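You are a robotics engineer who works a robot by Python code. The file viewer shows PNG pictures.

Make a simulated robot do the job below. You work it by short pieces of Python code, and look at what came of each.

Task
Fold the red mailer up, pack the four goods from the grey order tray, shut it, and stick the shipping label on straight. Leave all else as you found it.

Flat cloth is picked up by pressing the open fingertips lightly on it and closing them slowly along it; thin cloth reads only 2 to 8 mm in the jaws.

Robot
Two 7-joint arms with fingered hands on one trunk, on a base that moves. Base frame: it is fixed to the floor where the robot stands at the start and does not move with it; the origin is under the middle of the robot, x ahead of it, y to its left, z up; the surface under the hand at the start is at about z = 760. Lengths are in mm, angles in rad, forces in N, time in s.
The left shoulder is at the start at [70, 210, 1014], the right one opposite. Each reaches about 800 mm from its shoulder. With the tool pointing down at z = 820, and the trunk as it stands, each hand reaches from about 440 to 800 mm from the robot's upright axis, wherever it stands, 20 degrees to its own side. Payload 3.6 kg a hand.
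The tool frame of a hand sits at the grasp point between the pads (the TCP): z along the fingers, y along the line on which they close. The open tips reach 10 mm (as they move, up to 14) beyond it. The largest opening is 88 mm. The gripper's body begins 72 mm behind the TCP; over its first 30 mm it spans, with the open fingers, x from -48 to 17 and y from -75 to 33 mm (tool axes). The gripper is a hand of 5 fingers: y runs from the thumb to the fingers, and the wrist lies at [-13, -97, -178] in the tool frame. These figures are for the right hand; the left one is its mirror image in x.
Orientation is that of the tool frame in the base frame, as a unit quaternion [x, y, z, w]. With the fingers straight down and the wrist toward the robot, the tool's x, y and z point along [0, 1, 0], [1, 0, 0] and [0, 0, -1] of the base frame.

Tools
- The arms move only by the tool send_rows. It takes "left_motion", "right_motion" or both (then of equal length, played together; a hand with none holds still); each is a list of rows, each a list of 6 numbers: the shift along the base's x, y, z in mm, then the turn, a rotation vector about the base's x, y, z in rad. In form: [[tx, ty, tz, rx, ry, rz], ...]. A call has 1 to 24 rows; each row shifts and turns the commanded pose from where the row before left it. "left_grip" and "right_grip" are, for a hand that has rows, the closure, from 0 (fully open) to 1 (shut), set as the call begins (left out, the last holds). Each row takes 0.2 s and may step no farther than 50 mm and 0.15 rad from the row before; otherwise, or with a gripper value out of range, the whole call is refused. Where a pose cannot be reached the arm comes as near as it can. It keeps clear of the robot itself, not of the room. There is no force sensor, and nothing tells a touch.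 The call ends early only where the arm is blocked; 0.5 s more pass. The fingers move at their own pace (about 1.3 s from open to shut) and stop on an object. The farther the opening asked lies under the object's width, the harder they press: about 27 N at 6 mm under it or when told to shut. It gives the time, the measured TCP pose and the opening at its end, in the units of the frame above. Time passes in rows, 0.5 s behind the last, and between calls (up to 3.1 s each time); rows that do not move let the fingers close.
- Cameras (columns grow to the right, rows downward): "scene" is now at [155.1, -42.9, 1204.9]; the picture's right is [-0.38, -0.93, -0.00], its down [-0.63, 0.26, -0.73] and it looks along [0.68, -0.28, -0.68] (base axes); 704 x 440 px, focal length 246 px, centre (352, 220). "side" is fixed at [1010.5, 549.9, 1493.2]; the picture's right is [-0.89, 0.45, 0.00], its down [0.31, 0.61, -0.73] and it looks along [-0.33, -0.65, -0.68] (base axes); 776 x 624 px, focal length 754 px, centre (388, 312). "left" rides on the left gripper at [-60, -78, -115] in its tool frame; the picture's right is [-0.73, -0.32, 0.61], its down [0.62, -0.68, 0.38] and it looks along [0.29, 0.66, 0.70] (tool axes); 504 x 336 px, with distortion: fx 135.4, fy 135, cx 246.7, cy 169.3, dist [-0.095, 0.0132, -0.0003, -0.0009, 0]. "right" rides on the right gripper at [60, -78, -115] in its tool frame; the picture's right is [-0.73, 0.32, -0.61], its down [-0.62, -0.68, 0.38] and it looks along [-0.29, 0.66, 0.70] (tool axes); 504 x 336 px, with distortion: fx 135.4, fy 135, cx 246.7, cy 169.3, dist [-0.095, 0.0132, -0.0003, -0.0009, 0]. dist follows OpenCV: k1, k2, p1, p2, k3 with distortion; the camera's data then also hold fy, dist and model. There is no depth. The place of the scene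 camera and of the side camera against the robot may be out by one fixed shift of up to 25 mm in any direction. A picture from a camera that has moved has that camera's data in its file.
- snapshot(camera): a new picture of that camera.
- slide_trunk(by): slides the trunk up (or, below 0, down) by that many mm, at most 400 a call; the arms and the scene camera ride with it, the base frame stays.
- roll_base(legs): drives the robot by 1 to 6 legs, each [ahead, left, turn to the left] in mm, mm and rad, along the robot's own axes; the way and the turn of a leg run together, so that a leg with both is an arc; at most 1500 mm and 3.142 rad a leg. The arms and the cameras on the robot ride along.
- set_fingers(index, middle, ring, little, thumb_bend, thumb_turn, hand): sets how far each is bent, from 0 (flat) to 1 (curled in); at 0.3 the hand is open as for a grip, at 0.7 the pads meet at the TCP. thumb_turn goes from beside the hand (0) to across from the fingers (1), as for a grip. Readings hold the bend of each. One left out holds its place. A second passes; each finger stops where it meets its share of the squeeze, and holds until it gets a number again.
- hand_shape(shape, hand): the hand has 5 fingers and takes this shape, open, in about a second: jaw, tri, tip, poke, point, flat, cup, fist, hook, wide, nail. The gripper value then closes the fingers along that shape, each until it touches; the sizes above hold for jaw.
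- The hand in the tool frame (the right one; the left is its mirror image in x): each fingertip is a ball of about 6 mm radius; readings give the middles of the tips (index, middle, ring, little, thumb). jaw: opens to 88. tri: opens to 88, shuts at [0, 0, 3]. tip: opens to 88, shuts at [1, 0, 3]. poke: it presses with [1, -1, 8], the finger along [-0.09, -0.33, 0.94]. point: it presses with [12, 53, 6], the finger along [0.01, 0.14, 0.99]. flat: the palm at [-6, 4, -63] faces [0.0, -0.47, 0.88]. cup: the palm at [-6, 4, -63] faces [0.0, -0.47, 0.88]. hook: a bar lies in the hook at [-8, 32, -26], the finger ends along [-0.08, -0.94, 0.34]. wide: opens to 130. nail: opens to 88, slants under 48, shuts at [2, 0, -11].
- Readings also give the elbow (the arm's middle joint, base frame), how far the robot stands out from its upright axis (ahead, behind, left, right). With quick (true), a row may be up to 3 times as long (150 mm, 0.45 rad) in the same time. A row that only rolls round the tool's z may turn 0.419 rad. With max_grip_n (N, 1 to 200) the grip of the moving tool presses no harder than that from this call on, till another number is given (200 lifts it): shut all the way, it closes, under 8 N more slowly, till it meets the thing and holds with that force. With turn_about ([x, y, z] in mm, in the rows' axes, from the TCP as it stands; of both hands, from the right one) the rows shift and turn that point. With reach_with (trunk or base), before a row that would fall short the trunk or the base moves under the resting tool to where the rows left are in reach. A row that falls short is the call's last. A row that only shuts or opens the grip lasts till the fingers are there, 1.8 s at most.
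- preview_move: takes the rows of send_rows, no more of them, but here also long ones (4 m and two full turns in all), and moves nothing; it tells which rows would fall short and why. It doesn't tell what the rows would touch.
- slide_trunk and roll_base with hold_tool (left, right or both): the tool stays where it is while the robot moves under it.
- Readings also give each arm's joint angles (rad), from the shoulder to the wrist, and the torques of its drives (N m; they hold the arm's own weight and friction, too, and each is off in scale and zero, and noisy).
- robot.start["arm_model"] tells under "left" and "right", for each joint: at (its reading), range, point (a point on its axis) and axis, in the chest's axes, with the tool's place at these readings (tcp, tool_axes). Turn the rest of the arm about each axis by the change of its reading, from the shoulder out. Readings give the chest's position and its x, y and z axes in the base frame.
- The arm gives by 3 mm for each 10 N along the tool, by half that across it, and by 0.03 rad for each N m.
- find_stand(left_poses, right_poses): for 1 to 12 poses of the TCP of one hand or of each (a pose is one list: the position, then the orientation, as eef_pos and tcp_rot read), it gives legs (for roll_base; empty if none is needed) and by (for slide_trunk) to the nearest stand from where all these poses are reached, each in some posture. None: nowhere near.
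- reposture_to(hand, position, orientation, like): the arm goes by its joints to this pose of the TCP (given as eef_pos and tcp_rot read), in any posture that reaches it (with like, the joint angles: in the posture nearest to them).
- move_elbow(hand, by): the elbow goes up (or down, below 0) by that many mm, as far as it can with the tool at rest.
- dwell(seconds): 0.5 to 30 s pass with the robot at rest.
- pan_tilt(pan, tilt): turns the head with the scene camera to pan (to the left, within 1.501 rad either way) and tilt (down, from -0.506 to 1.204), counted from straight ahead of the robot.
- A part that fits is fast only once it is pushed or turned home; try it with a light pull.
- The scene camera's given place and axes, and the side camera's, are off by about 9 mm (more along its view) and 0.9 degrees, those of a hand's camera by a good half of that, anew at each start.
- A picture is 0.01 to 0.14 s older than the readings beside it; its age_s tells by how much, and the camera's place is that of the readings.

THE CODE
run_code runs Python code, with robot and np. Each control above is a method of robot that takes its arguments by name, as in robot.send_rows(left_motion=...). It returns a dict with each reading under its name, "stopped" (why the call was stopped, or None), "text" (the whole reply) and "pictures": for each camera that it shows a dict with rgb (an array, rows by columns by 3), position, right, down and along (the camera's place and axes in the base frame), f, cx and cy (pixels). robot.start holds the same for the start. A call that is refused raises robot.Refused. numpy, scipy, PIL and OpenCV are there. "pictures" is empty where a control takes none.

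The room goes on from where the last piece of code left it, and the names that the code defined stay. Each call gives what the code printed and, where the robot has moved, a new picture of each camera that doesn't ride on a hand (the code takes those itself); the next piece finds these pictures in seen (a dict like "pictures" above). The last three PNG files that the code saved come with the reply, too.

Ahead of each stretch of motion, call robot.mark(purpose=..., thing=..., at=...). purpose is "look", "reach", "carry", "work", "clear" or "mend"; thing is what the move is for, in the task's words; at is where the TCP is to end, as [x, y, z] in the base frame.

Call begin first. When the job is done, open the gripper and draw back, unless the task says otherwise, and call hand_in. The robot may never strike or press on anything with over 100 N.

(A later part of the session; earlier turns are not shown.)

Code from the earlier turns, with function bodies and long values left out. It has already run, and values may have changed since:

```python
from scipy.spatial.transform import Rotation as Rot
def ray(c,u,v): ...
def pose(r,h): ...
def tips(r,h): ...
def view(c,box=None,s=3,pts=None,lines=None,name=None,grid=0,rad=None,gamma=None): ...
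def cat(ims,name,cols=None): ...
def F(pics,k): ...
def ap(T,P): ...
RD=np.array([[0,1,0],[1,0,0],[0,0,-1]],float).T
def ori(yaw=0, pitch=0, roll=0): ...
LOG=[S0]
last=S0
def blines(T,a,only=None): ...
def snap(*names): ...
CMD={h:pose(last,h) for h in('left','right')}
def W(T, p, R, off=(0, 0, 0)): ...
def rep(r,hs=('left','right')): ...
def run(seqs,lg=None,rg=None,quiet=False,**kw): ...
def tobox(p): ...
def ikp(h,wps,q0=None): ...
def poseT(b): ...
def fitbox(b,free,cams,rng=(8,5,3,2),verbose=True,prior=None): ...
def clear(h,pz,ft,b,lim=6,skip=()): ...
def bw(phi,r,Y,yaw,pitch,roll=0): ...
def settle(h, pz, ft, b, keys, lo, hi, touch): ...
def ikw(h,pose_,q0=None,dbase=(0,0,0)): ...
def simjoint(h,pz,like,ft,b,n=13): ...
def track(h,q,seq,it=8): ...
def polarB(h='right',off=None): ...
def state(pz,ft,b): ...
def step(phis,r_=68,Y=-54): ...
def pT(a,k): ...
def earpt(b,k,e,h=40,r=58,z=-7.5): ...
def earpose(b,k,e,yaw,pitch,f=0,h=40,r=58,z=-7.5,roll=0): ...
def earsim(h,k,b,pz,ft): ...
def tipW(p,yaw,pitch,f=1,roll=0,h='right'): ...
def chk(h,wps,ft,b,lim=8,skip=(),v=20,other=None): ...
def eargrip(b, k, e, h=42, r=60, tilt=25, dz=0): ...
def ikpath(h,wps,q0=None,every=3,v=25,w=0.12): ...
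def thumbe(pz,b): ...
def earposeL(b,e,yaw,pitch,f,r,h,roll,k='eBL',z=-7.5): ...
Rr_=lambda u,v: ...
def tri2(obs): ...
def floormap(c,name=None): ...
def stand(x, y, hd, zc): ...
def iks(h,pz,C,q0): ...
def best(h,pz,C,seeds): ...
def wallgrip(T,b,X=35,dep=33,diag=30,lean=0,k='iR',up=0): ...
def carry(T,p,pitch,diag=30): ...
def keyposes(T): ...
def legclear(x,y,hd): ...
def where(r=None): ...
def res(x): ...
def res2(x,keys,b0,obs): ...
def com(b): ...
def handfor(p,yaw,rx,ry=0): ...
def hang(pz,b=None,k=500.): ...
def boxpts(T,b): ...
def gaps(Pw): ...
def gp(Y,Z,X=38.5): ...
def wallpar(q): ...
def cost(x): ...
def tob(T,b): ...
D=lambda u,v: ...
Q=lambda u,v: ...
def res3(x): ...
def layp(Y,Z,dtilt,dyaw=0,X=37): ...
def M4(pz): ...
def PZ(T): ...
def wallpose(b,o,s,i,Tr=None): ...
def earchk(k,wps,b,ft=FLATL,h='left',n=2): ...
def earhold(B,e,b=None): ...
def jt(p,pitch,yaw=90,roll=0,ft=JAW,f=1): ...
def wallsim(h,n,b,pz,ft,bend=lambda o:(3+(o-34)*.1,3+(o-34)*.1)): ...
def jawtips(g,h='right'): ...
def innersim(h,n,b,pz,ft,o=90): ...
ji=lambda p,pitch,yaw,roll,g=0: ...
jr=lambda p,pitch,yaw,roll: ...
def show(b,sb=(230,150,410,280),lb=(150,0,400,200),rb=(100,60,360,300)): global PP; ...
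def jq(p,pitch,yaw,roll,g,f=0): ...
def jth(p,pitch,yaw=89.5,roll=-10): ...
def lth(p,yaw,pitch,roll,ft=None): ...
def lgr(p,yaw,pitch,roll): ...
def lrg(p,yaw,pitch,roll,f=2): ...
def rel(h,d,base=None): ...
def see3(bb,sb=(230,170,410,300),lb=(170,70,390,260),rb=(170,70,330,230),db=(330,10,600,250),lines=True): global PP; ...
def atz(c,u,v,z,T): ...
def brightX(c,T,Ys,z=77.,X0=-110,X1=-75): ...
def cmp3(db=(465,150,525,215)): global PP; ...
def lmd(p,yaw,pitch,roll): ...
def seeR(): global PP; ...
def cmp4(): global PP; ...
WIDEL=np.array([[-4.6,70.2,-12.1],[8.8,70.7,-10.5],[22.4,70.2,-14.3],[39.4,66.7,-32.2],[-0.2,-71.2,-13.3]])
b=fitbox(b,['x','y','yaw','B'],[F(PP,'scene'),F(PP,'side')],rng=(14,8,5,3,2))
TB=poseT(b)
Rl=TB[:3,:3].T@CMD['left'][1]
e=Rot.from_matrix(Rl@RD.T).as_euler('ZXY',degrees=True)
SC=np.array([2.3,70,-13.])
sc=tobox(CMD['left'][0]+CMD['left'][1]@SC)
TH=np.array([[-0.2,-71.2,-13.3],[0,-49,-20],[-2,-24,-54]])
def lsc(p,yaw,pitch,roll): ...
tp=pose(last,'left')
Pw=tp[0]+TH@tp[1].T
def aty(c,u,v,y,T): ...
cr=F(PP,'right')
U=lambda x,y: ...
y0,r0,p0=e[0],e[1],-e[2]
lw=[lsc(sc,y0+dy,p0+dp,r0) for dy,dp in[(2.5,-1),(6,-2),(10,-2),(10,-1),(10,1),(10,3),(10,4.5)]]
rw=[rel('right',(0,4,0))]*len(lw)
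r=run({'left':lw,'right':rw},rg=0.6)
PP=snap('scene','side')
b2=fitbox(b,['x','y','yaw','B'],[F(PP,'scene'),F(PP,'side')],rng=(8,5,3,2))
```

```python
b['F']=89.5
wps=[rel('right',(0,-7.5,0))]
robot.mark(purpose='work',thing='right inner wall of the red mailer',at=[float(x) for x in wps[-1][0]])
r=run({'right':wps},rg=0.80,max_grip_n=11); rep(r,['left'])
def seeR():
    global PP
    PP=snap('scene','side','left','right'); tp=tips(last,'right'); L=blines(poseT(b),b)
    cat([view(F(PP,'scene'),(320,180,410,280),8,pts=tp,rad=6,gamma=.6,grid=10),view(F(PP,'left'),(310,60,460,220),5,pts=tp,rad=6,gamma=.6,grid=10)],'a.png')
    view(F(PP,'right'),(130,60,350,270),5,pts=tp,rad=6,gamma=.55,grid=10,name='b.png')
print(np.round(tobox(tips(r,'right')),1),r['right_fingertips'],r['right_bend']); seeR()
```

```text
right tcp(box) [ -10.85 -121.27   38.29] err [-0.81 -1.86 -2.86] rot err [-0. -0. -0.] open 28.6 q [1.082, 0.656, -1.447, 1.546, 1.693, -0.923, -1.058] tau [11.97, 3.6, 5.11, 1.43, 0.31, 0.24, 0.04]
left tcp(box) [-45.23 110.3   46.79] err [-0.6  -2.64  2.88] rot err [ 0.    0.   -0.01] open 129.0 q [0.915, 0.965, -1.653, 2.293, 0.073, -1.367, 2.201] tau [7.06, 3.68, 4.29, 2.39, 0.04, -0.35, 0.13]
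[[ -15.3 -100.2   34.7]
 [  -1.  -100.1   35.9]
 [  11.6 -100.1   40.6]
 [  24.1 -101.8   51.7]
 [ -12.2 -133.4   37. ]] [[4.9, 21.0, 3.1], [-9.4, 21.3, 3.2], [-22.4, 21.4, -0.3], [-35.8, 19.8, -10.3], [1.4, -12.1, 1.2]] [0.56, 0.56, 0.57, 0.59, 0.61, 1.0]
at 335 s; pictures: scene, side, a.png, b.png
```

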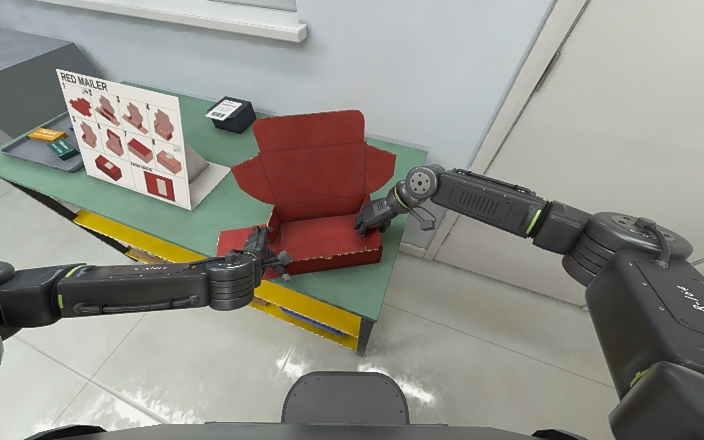

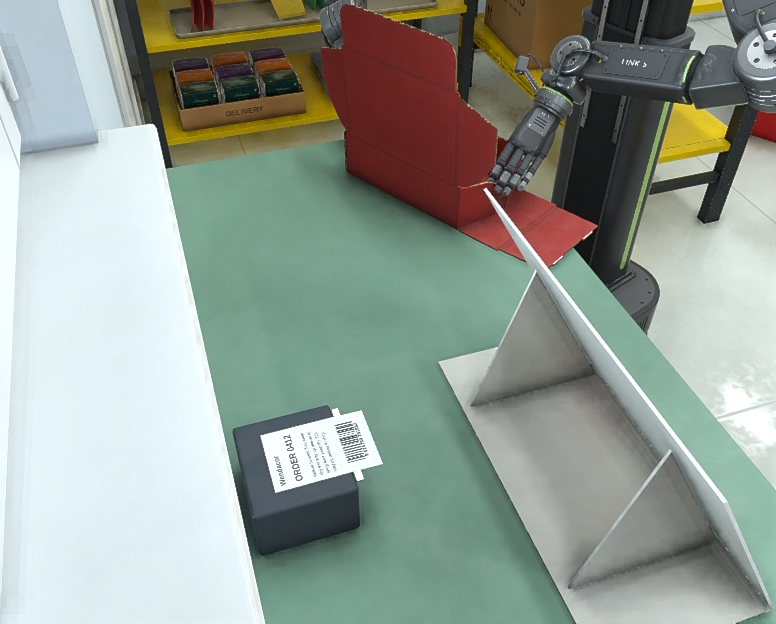

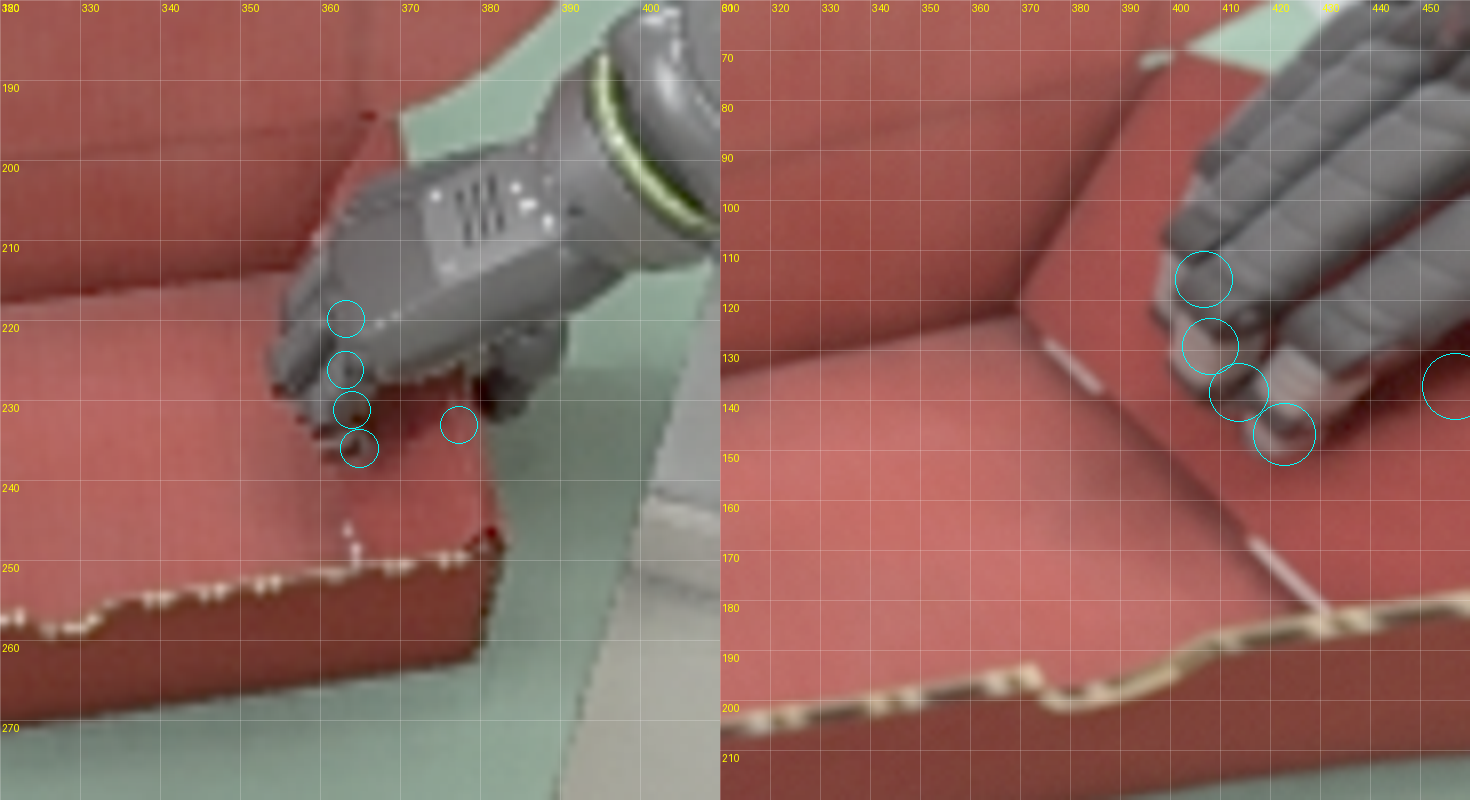

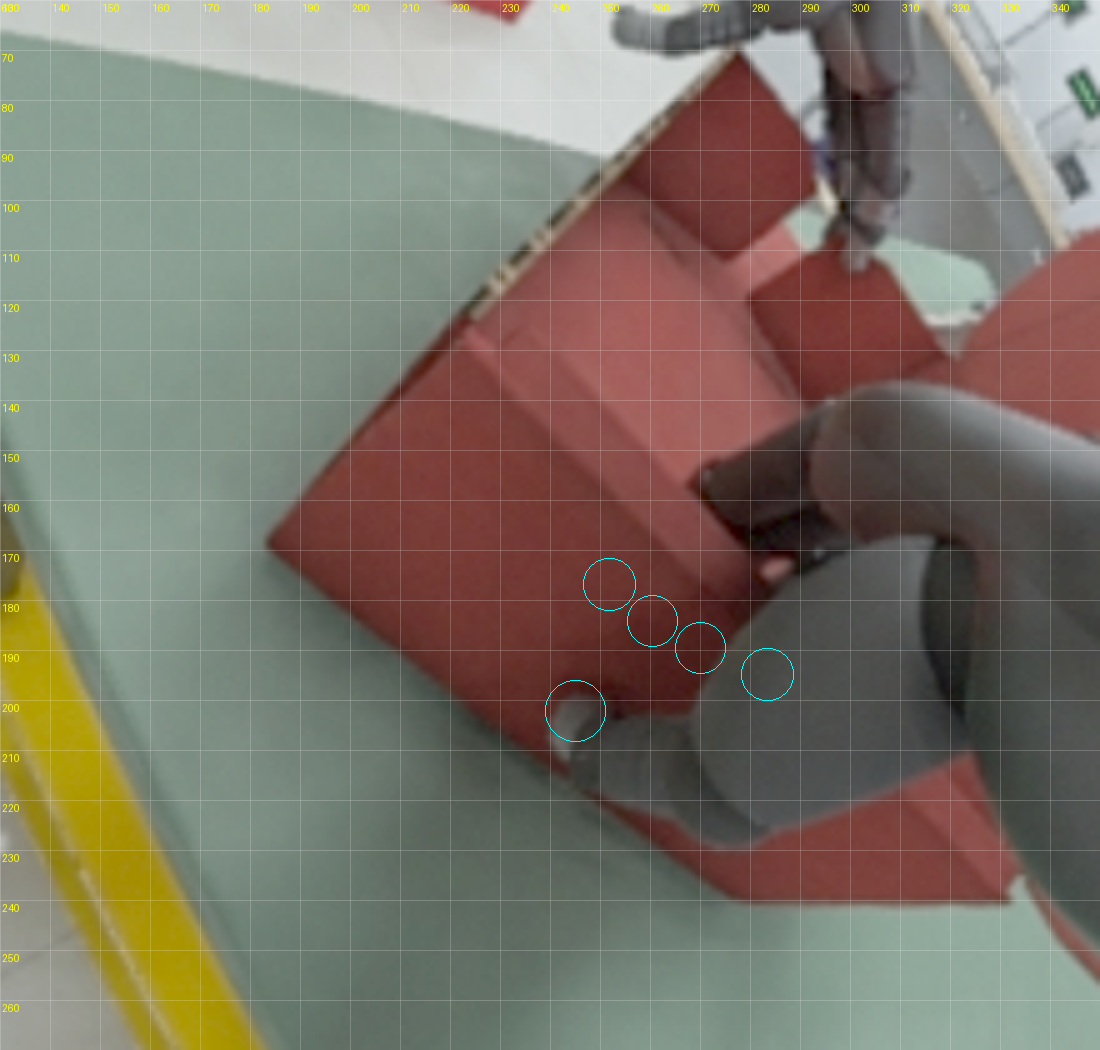

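```python
wps=[rel('right',(0,-3.5,0))]*3
r=run({'right':wps},rg=1.0,max_grip_n=25); rep(r,['left'])
print(np.round(tobox(tips(r,'right')),1),r['right_fingertips'],r['right_bend']); seeR()
```

```text
right tcp(box) [ -12.07 -124.12   39.99] err [-2.04 -1.21 -1.16] rot err [ 0. -0.  0.] open 12.9 q [1.08, 0.665, -1.442, 1.548, 1.7, -0.927, -1.068] tau [11.84, 4.11, 5.0, 0.77, 0.14, 0.02, 0.02]
left tcp(box) [-45.6  110.43  47.19] err [-0.98 -2.51  3.28] rot err [ 0.01 -0.   -0.01] open 128.7 q [0.913, 0.965, -1.653, 2.293, 0.072, -1.367, 2.201] tau [7.19, 4.1, 4.57, 2.26, -0.18, -0.28, 0.2]
[[ -17.5 -110.6   37.1]
 [  -2.5 -109.9   38.9]
 [  10.5 -109.3   43. ]
 [  23.2 -108.8   53.3]
 [ -12.9 -126.6   40.6]] [[5.7, 13.5, 2.4], [-9.4, 14.2, 2.0], [-22.7, 14.9, -1.0], [-36.3, 15.4, -10.1], [0.8, -2.5, -0.7]] [0.64, 0.64, 0.63, 0.64, 0.68, 1.0]
at 338 s; pictures: scene, side, a.png, b.png
```

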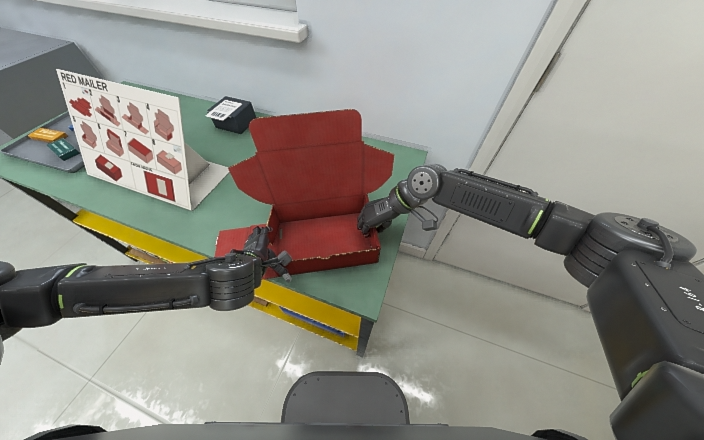

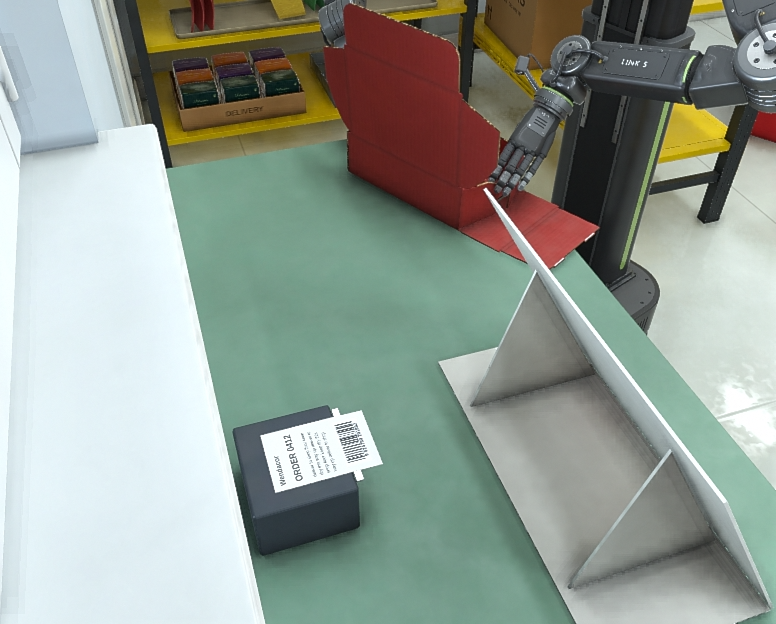

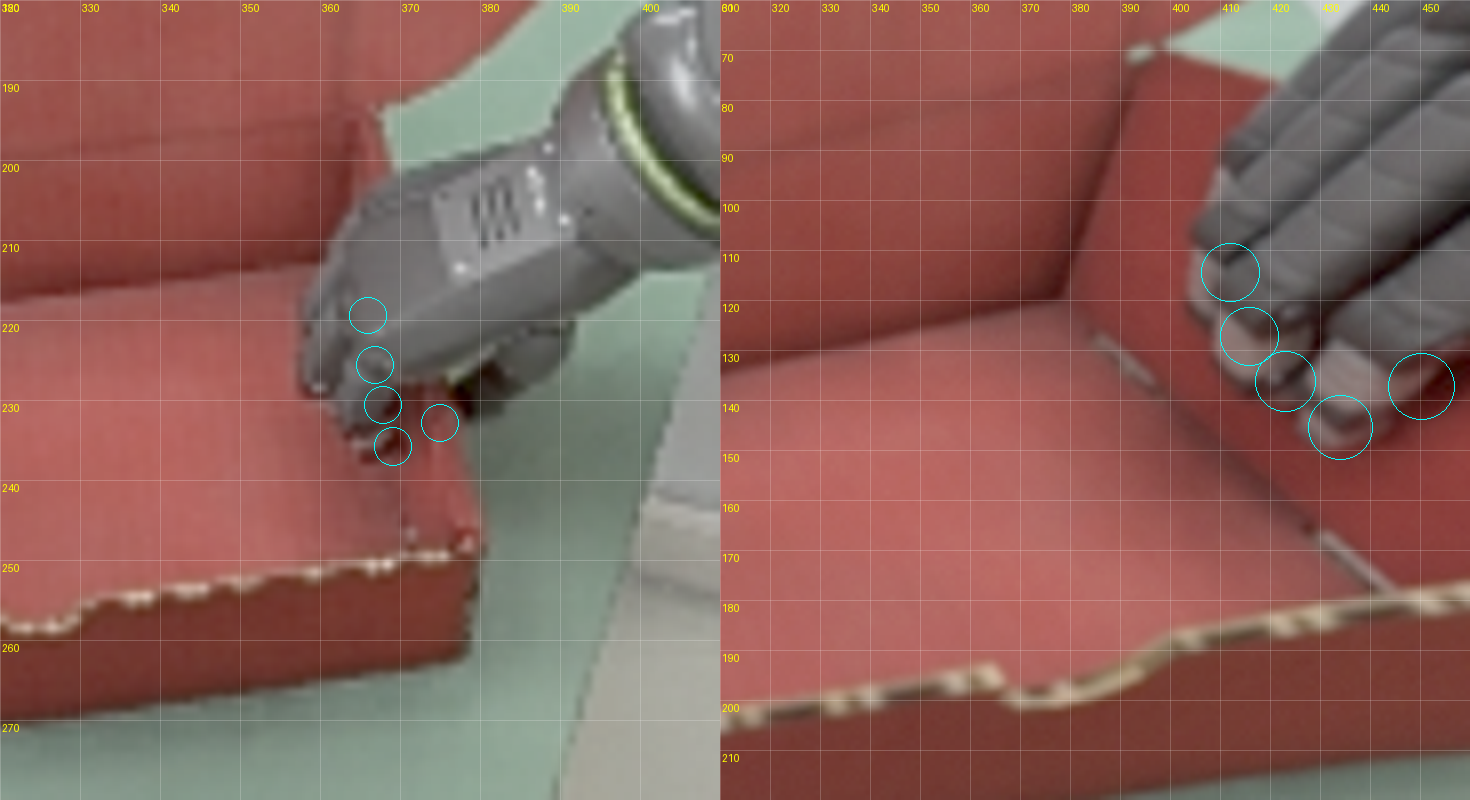

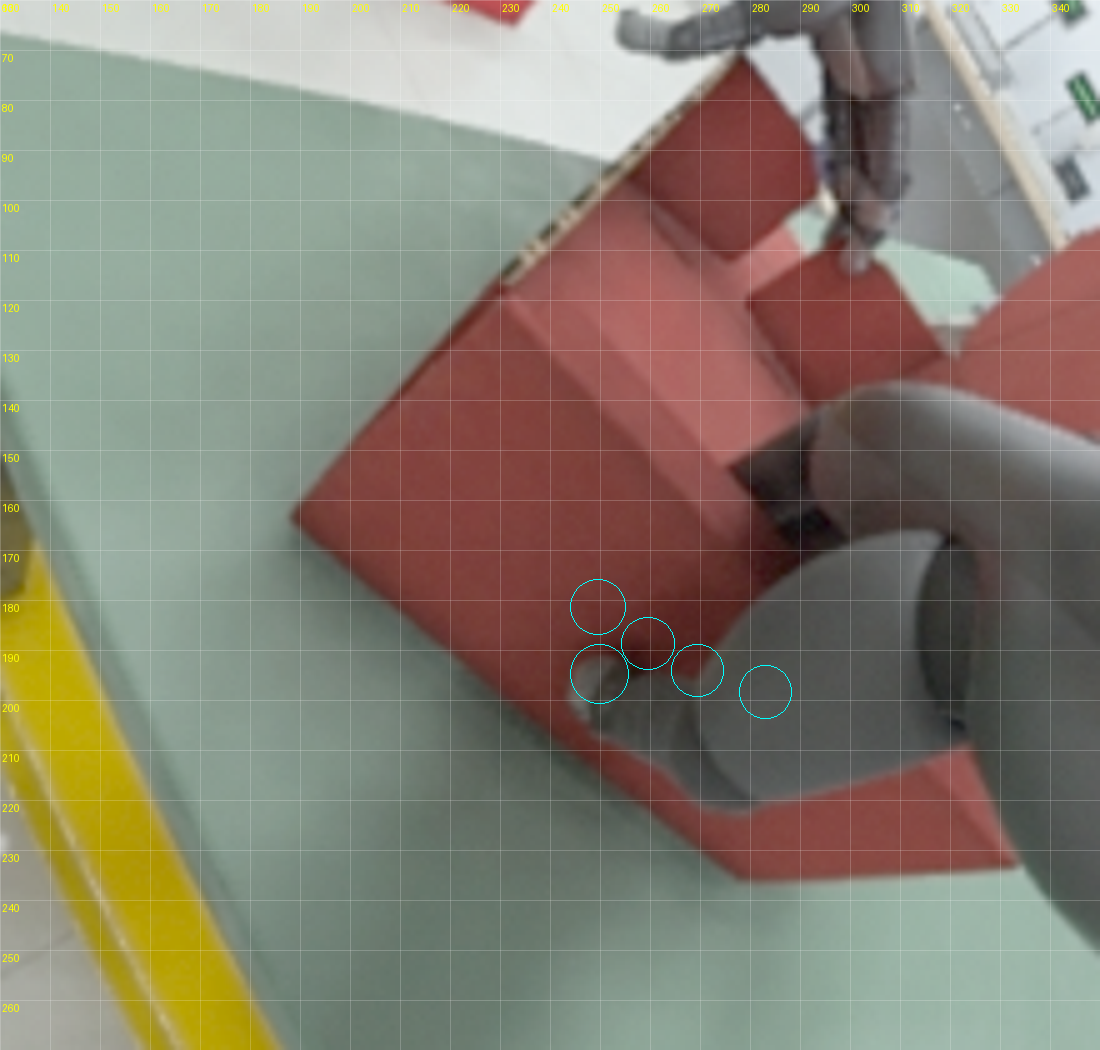

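```python
b2=fitbox(b,['x','y','yaw','B'],[F(PP,'scene'),F(PP,'side')],rng=(8,5,3,2))
b.update(x=b2['x']-1.9,y=b2['y']+.2,yaw=b2['yaw']-.1,oR=90,sR=90,iR=90); BX=dict(b); TB=poseT(b); print(b['x'],b['y'],b['yaw'])
print(np.round(tobox(tips(last,'right')),1))
cl=F(PP,'left')
cat([view(cl,(370,110,460,195),9,gamma=.55,grid=10),view(cl,(370,110,460,195),9,gamma=.55,lines=blines(TB,b))],'a.png')
for uv in[(385,127.5),(396,137),(429.5,167),(444,178)]: print(uv,[np.round(atz(cl,*uv,z,TB),1) for z in(0,2,4)])
print(tobox(cl['position']))
```

```text
n [114, 75] med 0.55 {'x': (-39.5, 1.1), 'y': (-47.1, 0.7), 'yaw': (28.7, 0.3), 'B': (89.1, 0.2)}
-41.39102439878464 -46.93238414266111 28.607181733968616
[[ -20.8 -114.9   37.1]
 [  -5.8 -114.3   38.9]
 [   7.2 -113.8   43. ]
 [  19.9 -113.4   53.3]
 [ -16.3 -130.9   40.6]]
(385, 127.5) [array([  64.4, -130.9,    0. ]), array([  62.3, -128.6,    2. ]), array([  60.1, -126.4,    4. ])]
(396, 137) [array([  37.8, -131.2,    0. ]), array([  35.9, -129. ,    2. ]), array([  34. , -126.8,    4. ])]
(429.5, 167) [array([ -25.5, -131. ,    0. ]), array([ -26.6, -128.8,    2. ]), array([ -27.8, -126.6,    4. ])]
(444, 178) [array([ -43.4, -132.1,    0. ]), array([ -44.3, -129.9,    2. ]), array([ -45.2, -127.6,    4. ])]
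[-123.37   61.52  173.15]
at 338 s; pictures: a.png
```

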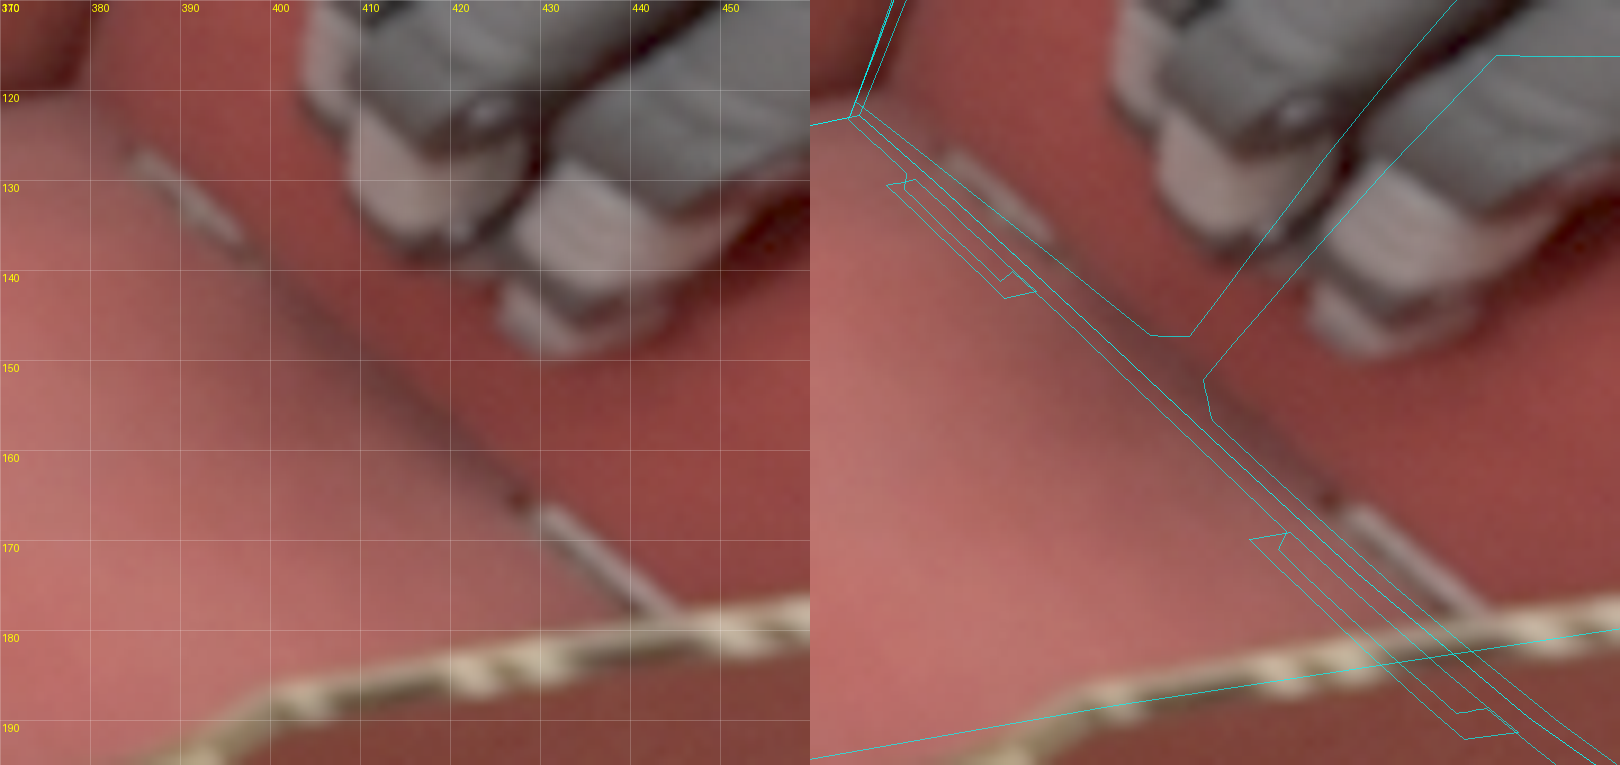

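```python
Pprev=PP
wps=[rel('right',(0,0,-3)),rel('right',(0,0,-6)),rel('right',(0,0,-8))]
robot.mark(purpose='work',thing='right wall tabs of the red mailer',at=[float(x) for x in wps[-1][0]])
r=run({'right':wps}); rep(r,['left'])
print(np.round(tobox(tips(r,'right')),1),r['right_fingertips'],r['right_bend']); print(r['text'][:200])
def tabs():
    global PP,Pprev
    PP=snap('scene','side','left','right')
    cat([view(F(Pprev,'left'),(365,60,460,195),8,gamma=.55,grid=10),view(F(PP,'left'),(365,60,460,195),8,gamma=.55,grid=10)],'a.png')
    cat([view(F(Pprev,'right'),(170,90,350,260),4.5,gamma=.55,grid=10),view(F(PP,'right'),(170,90,350,260),4.5,gamma=.55,grid=10)],'b.png')
    Pprev=PP
tabs()
```

```text
right tcp(box) [ -14.18 -130.18   34.79] err [-0.77 -2.94  1.64] rot err [ 0. -0. -0.] open 12.8 q [1.084, 0.661, -1.461, 1.534, 1.714, -0.909, -1.086] tau [8.72, 3.3, 2.37, 0.47, -0.14, -0.15, 0.1]
left tcp(box) [-46.65 106.03  46.39] err [-0.37 -2.83  2.48] rot err [ 0.01 -0.   -0.01] open 130.0 q [0.913, 0.962, -1.653, 2.29, 0.073, -1.367, 2.201] tau [7.71, 4.13, 4.32, 2.12, 0.05, -0.58, 0.13]
[[ -19.4 -116.6   31.9]
 [  -4.3 -117.7   33.8]
 [   8.6 -115.6   37.9]
 [  21.1 -116.2   49.1]
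 [ -13.9 -132.6   34.9]] [[5.7, 13.5, 2.4], [-9.6, 12.6, 1.9], [-22.7, 14.9, -1.0], [-36.2, 14.6, -11.1], [-0.3, -2.4, -0.1]] [0.65, 0.64, 0.63, 0.65, 0.68, 1.0]
clock: 338.9
left_eef_pos: [338.6, -349.8, 806.6]
left_tcp_rot: [0.423, 0.886, -0.059, 0.179]
left_opening: 130.0
left_shape: wide
left_bend: [0.13, 0.14, 0.12, 0.0, 0.0, 1.0]
left_fingertips: [[-5.1,
at 339 s; pictures: scene, side, a.png, b.png
```

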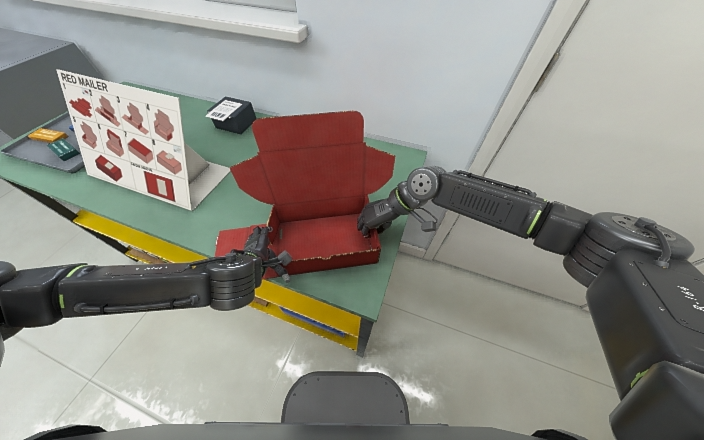

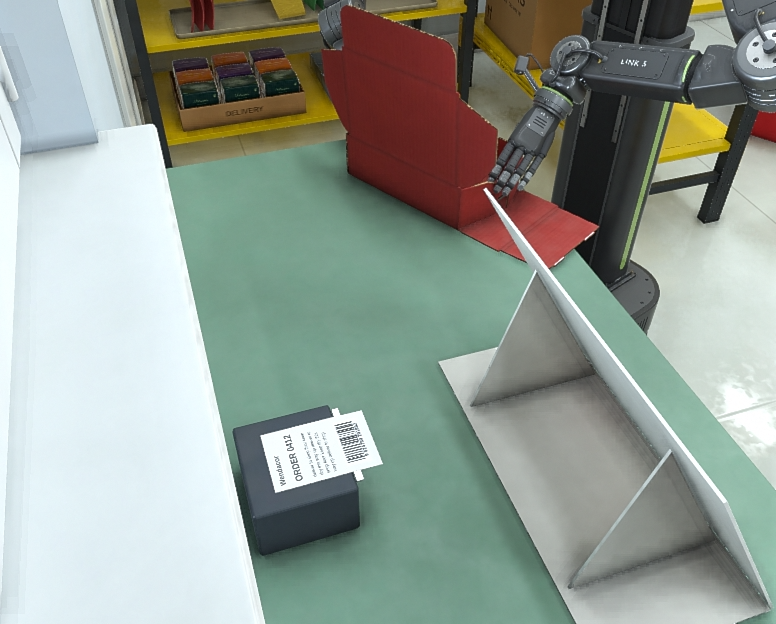

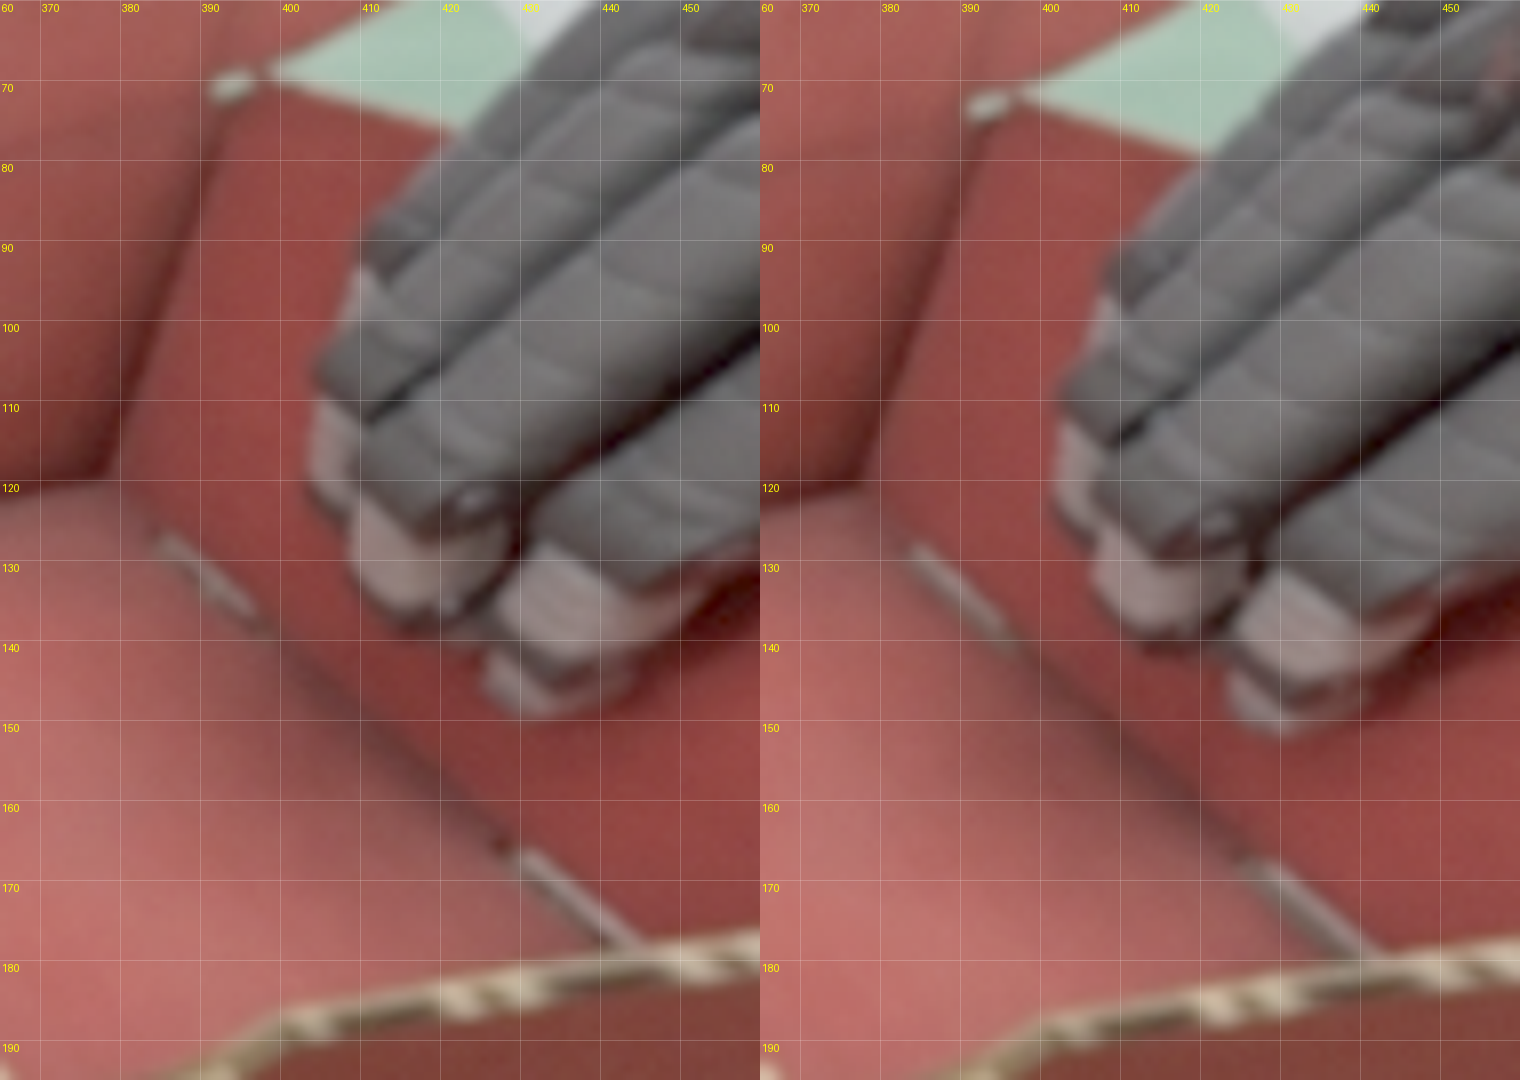

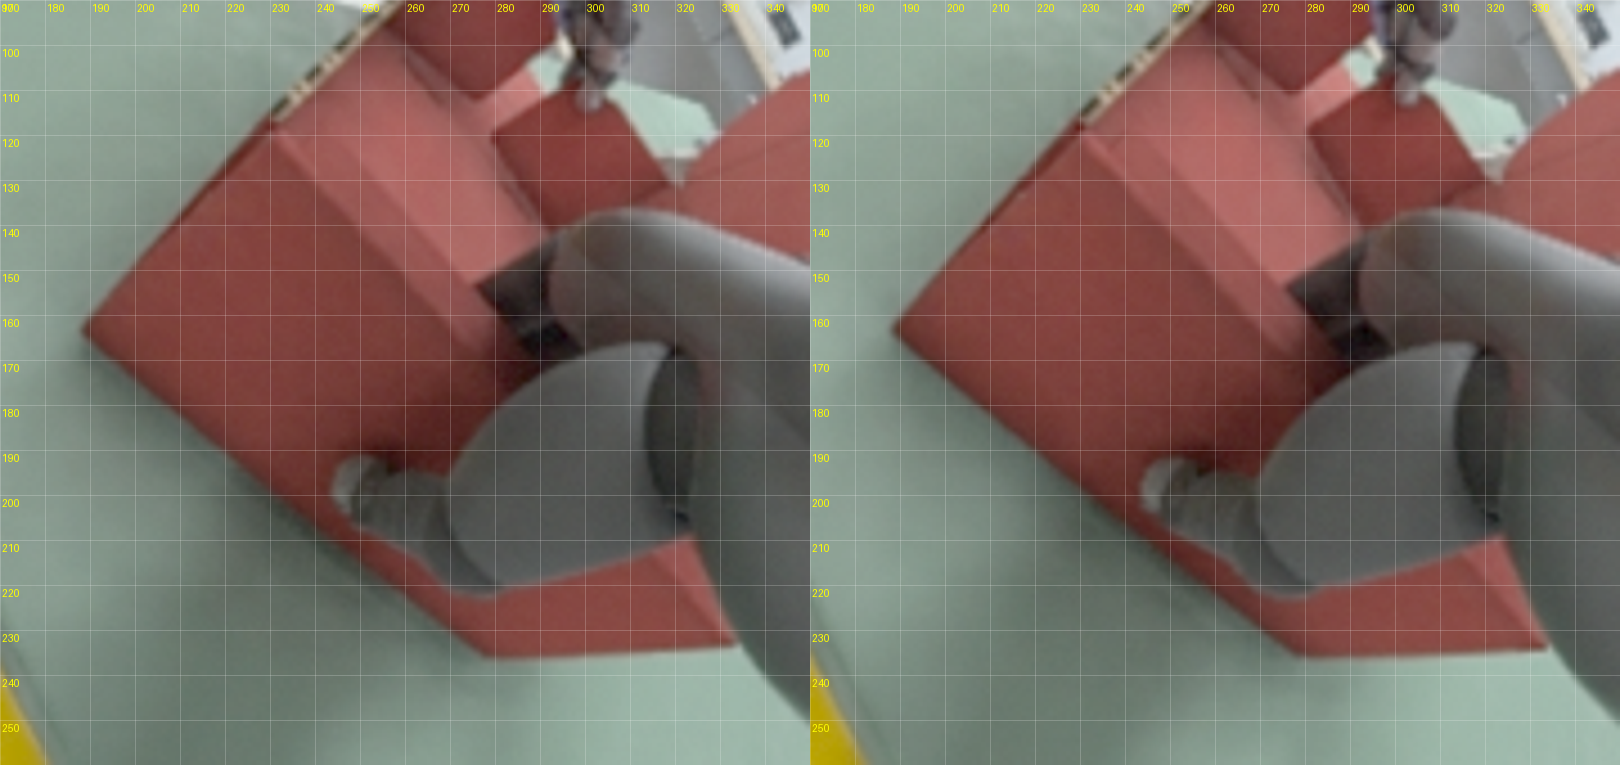

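```python
print([ (i,[l for l in x['text'].split('\n') if 'click' in l.lower() or 'heard' in l.lower()]) for i,x in enumerate(LOG) if 'click' in x['text'].lower() or 'heard' in x['text'].lower()])
wps=[rel('right',(0,0,-3.5)),rel('right',(0,0,-7))]
r=run({'right':wps}); rep(r,['left'])
print(np.round(tobox(tips(r,'right')),1),r['right_fingertips'],r['right_bend']); print([k for k in r if k not in LOG[-8]])
tabs()
```

```text
[]
right tcp(box) [ -13.76 -129.9    32.89] err [-0.35 -2.67  6.74] rot err [ 0.01 -0.01  0.  ] open 12.8 q [1.077, 0.656, -1.457, 1.522, 1.717, -0.908, -1.098] tau [5.16, 4.07, -1.01, -1.65, -1.25, -0.04, 0.03]
left tcp(box) [-47.12 106.2   46.39] err [-0.84 -2.66  2.48] rot err [ 0.01  0.   -0.01] open 130.0 q [0.915, 0.962, -1.653, 2.285, 0.077, -1.361, 2.197] tau [7.38, 3.75, 4.1, 2.56, 0.26, -0.53, 0.13]
[[ -18.1 -118.1   30.5]
 [  -2.5 -117.5   31.7]
 [   9.4 -116.6   34.7]
 [  21.1 -118.1   46.6]
 [ -13.5 -132.3   33. ]] [[4.7, 11.7, 2.0], [-10.9, 12.5, 2.3], [-23.1, 13.6, 0.4], [-35.8, 12.3, -10.3], [-0.3, -2.4, -0.1]] [0.66, 0.65, 0.64, 0.65, 0.67, 1.0]
[]
at 340 s; pictures: scene, side, a.png, b.png
```

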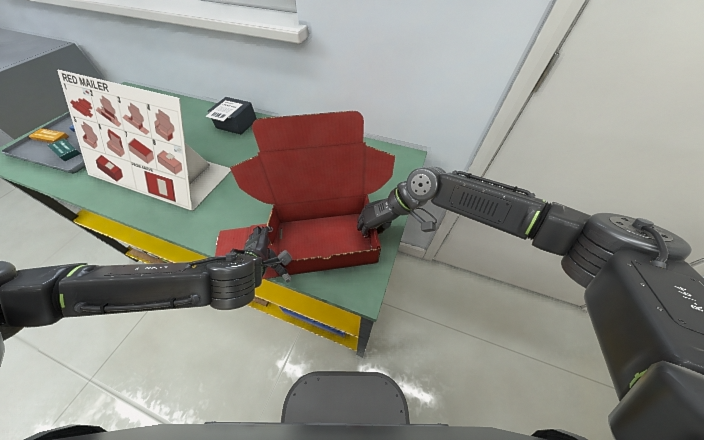

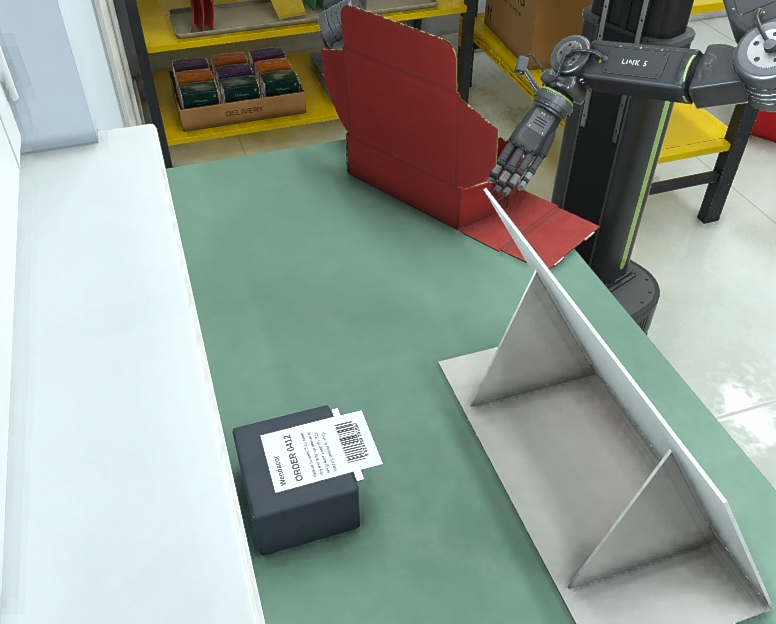

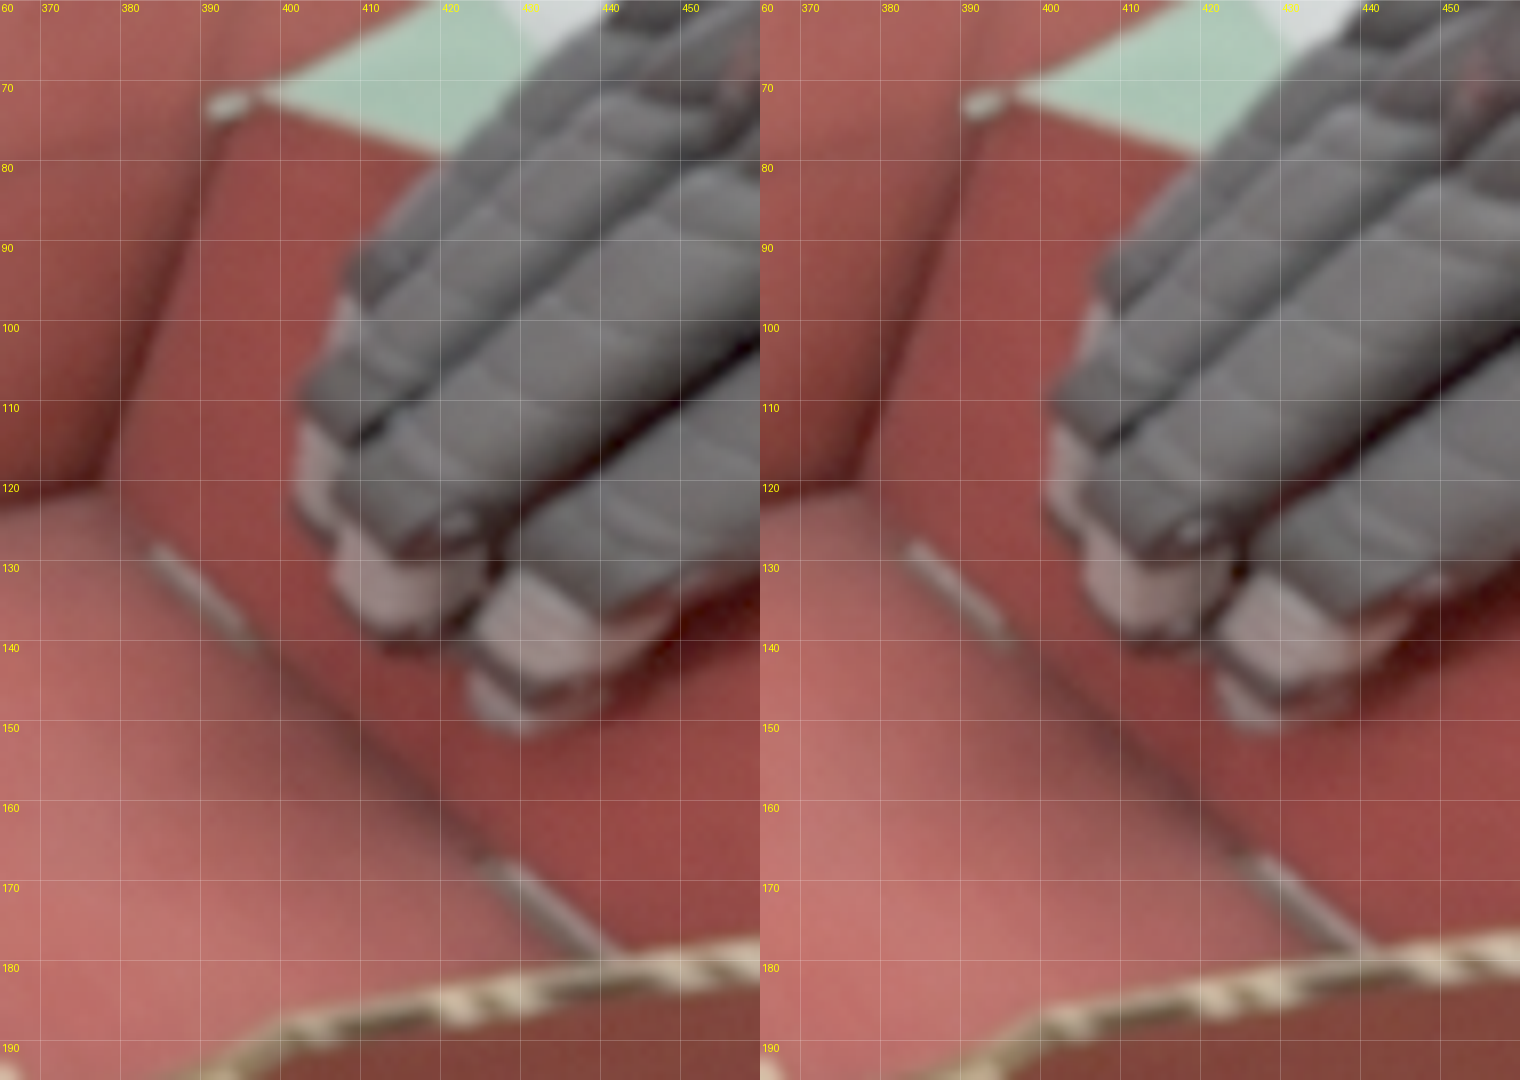

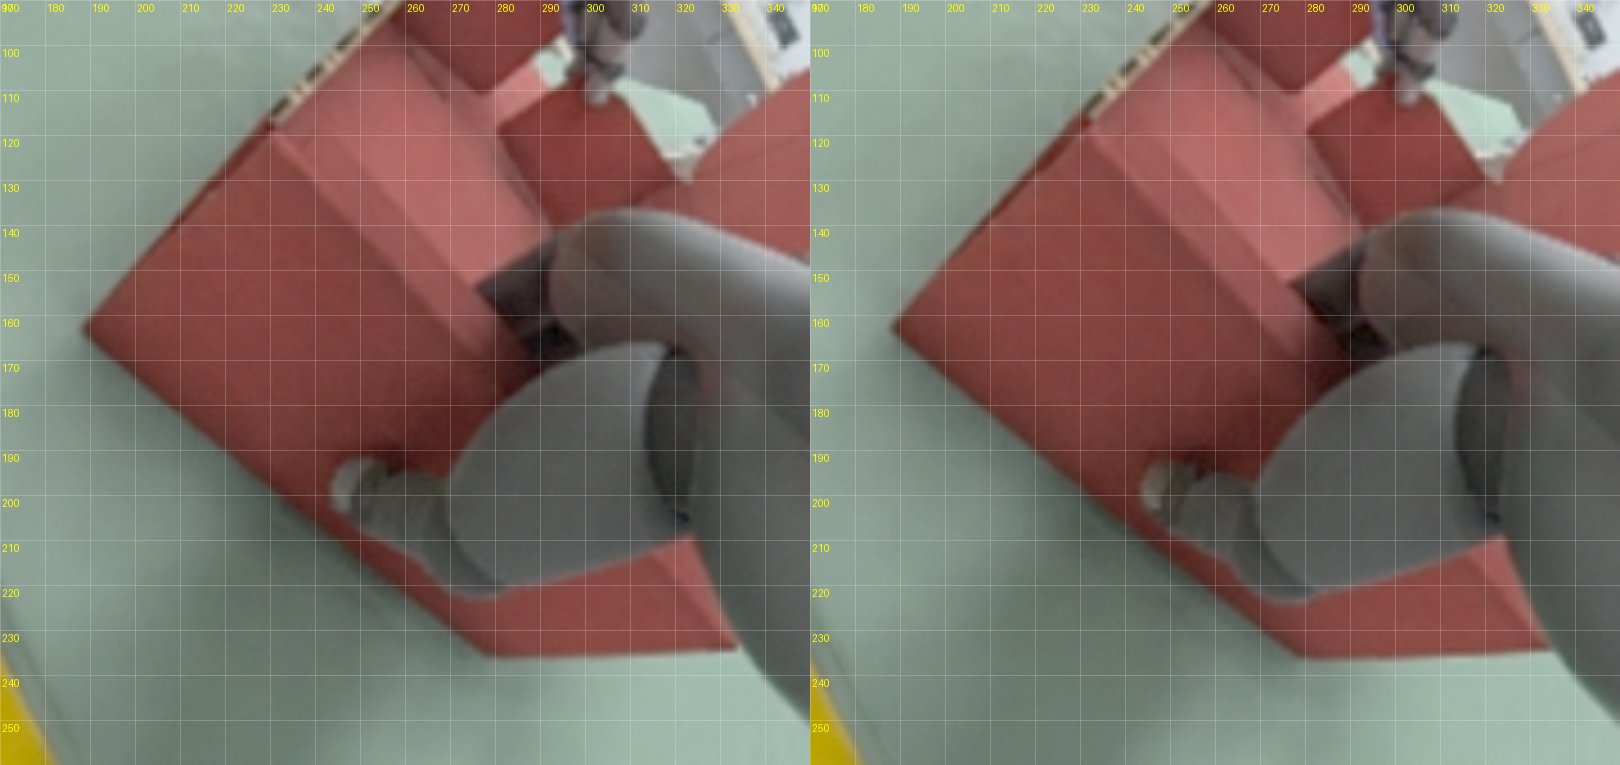

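```python
def avg(name,n=4):
    S=[snap(name)[name] for _ in range(n)]; c=dict(S[0]); c['rgb']=np.mean([np.asarray(s['rgb'],float) for s in S],0).round().astype(np.uint8); return F({name:c},name)
cs_=avg('scene'); cl=avg('left')
b2=fitbox(b,['x','y','yaw','B'],[F(PP,'scene'),F(PP,'side')],rng=(8,5,3,2)); b.update(x=b2['x']-1.9,y=b2['y']+.2,yaw=b2['yaw']-.1); TB=poseT(b); BX=dict(b)
cat([view(cs_,(350,190,395,270),12,gamma=.55,grid=5),view(cs_,(350,190,395,270),12,gamma=.55,lines=blines(TB,b))],'a.png')
cat([view(cl,(374,118,404,148),26,gamma=.5,grid=5),view(cl,(416,156,446,186),26,gamma=.5,grid=5)],'b.png')
print(tobox(cs_['position']),np.round(tobox(tips(last,'right')),1))
```

```text
n [118, 77] med 0.45 {'x': (-40.1, 0.6), 'y': (-49.9, 0.5), 'yaw': (28.3, 0.2), 'B': (88.4, 0.2)}
[-344.04  -20.16  576.22] [[ -15.6 -116.1   30.5]
 [   0.  -115.4   31.7]
 [  12.  -114.3   34.7]
 [  23.6 -115.7   46.6]
 [ -10.9 -130.2   33. ]]
at 340 s; pictures: a.png, b.png
```

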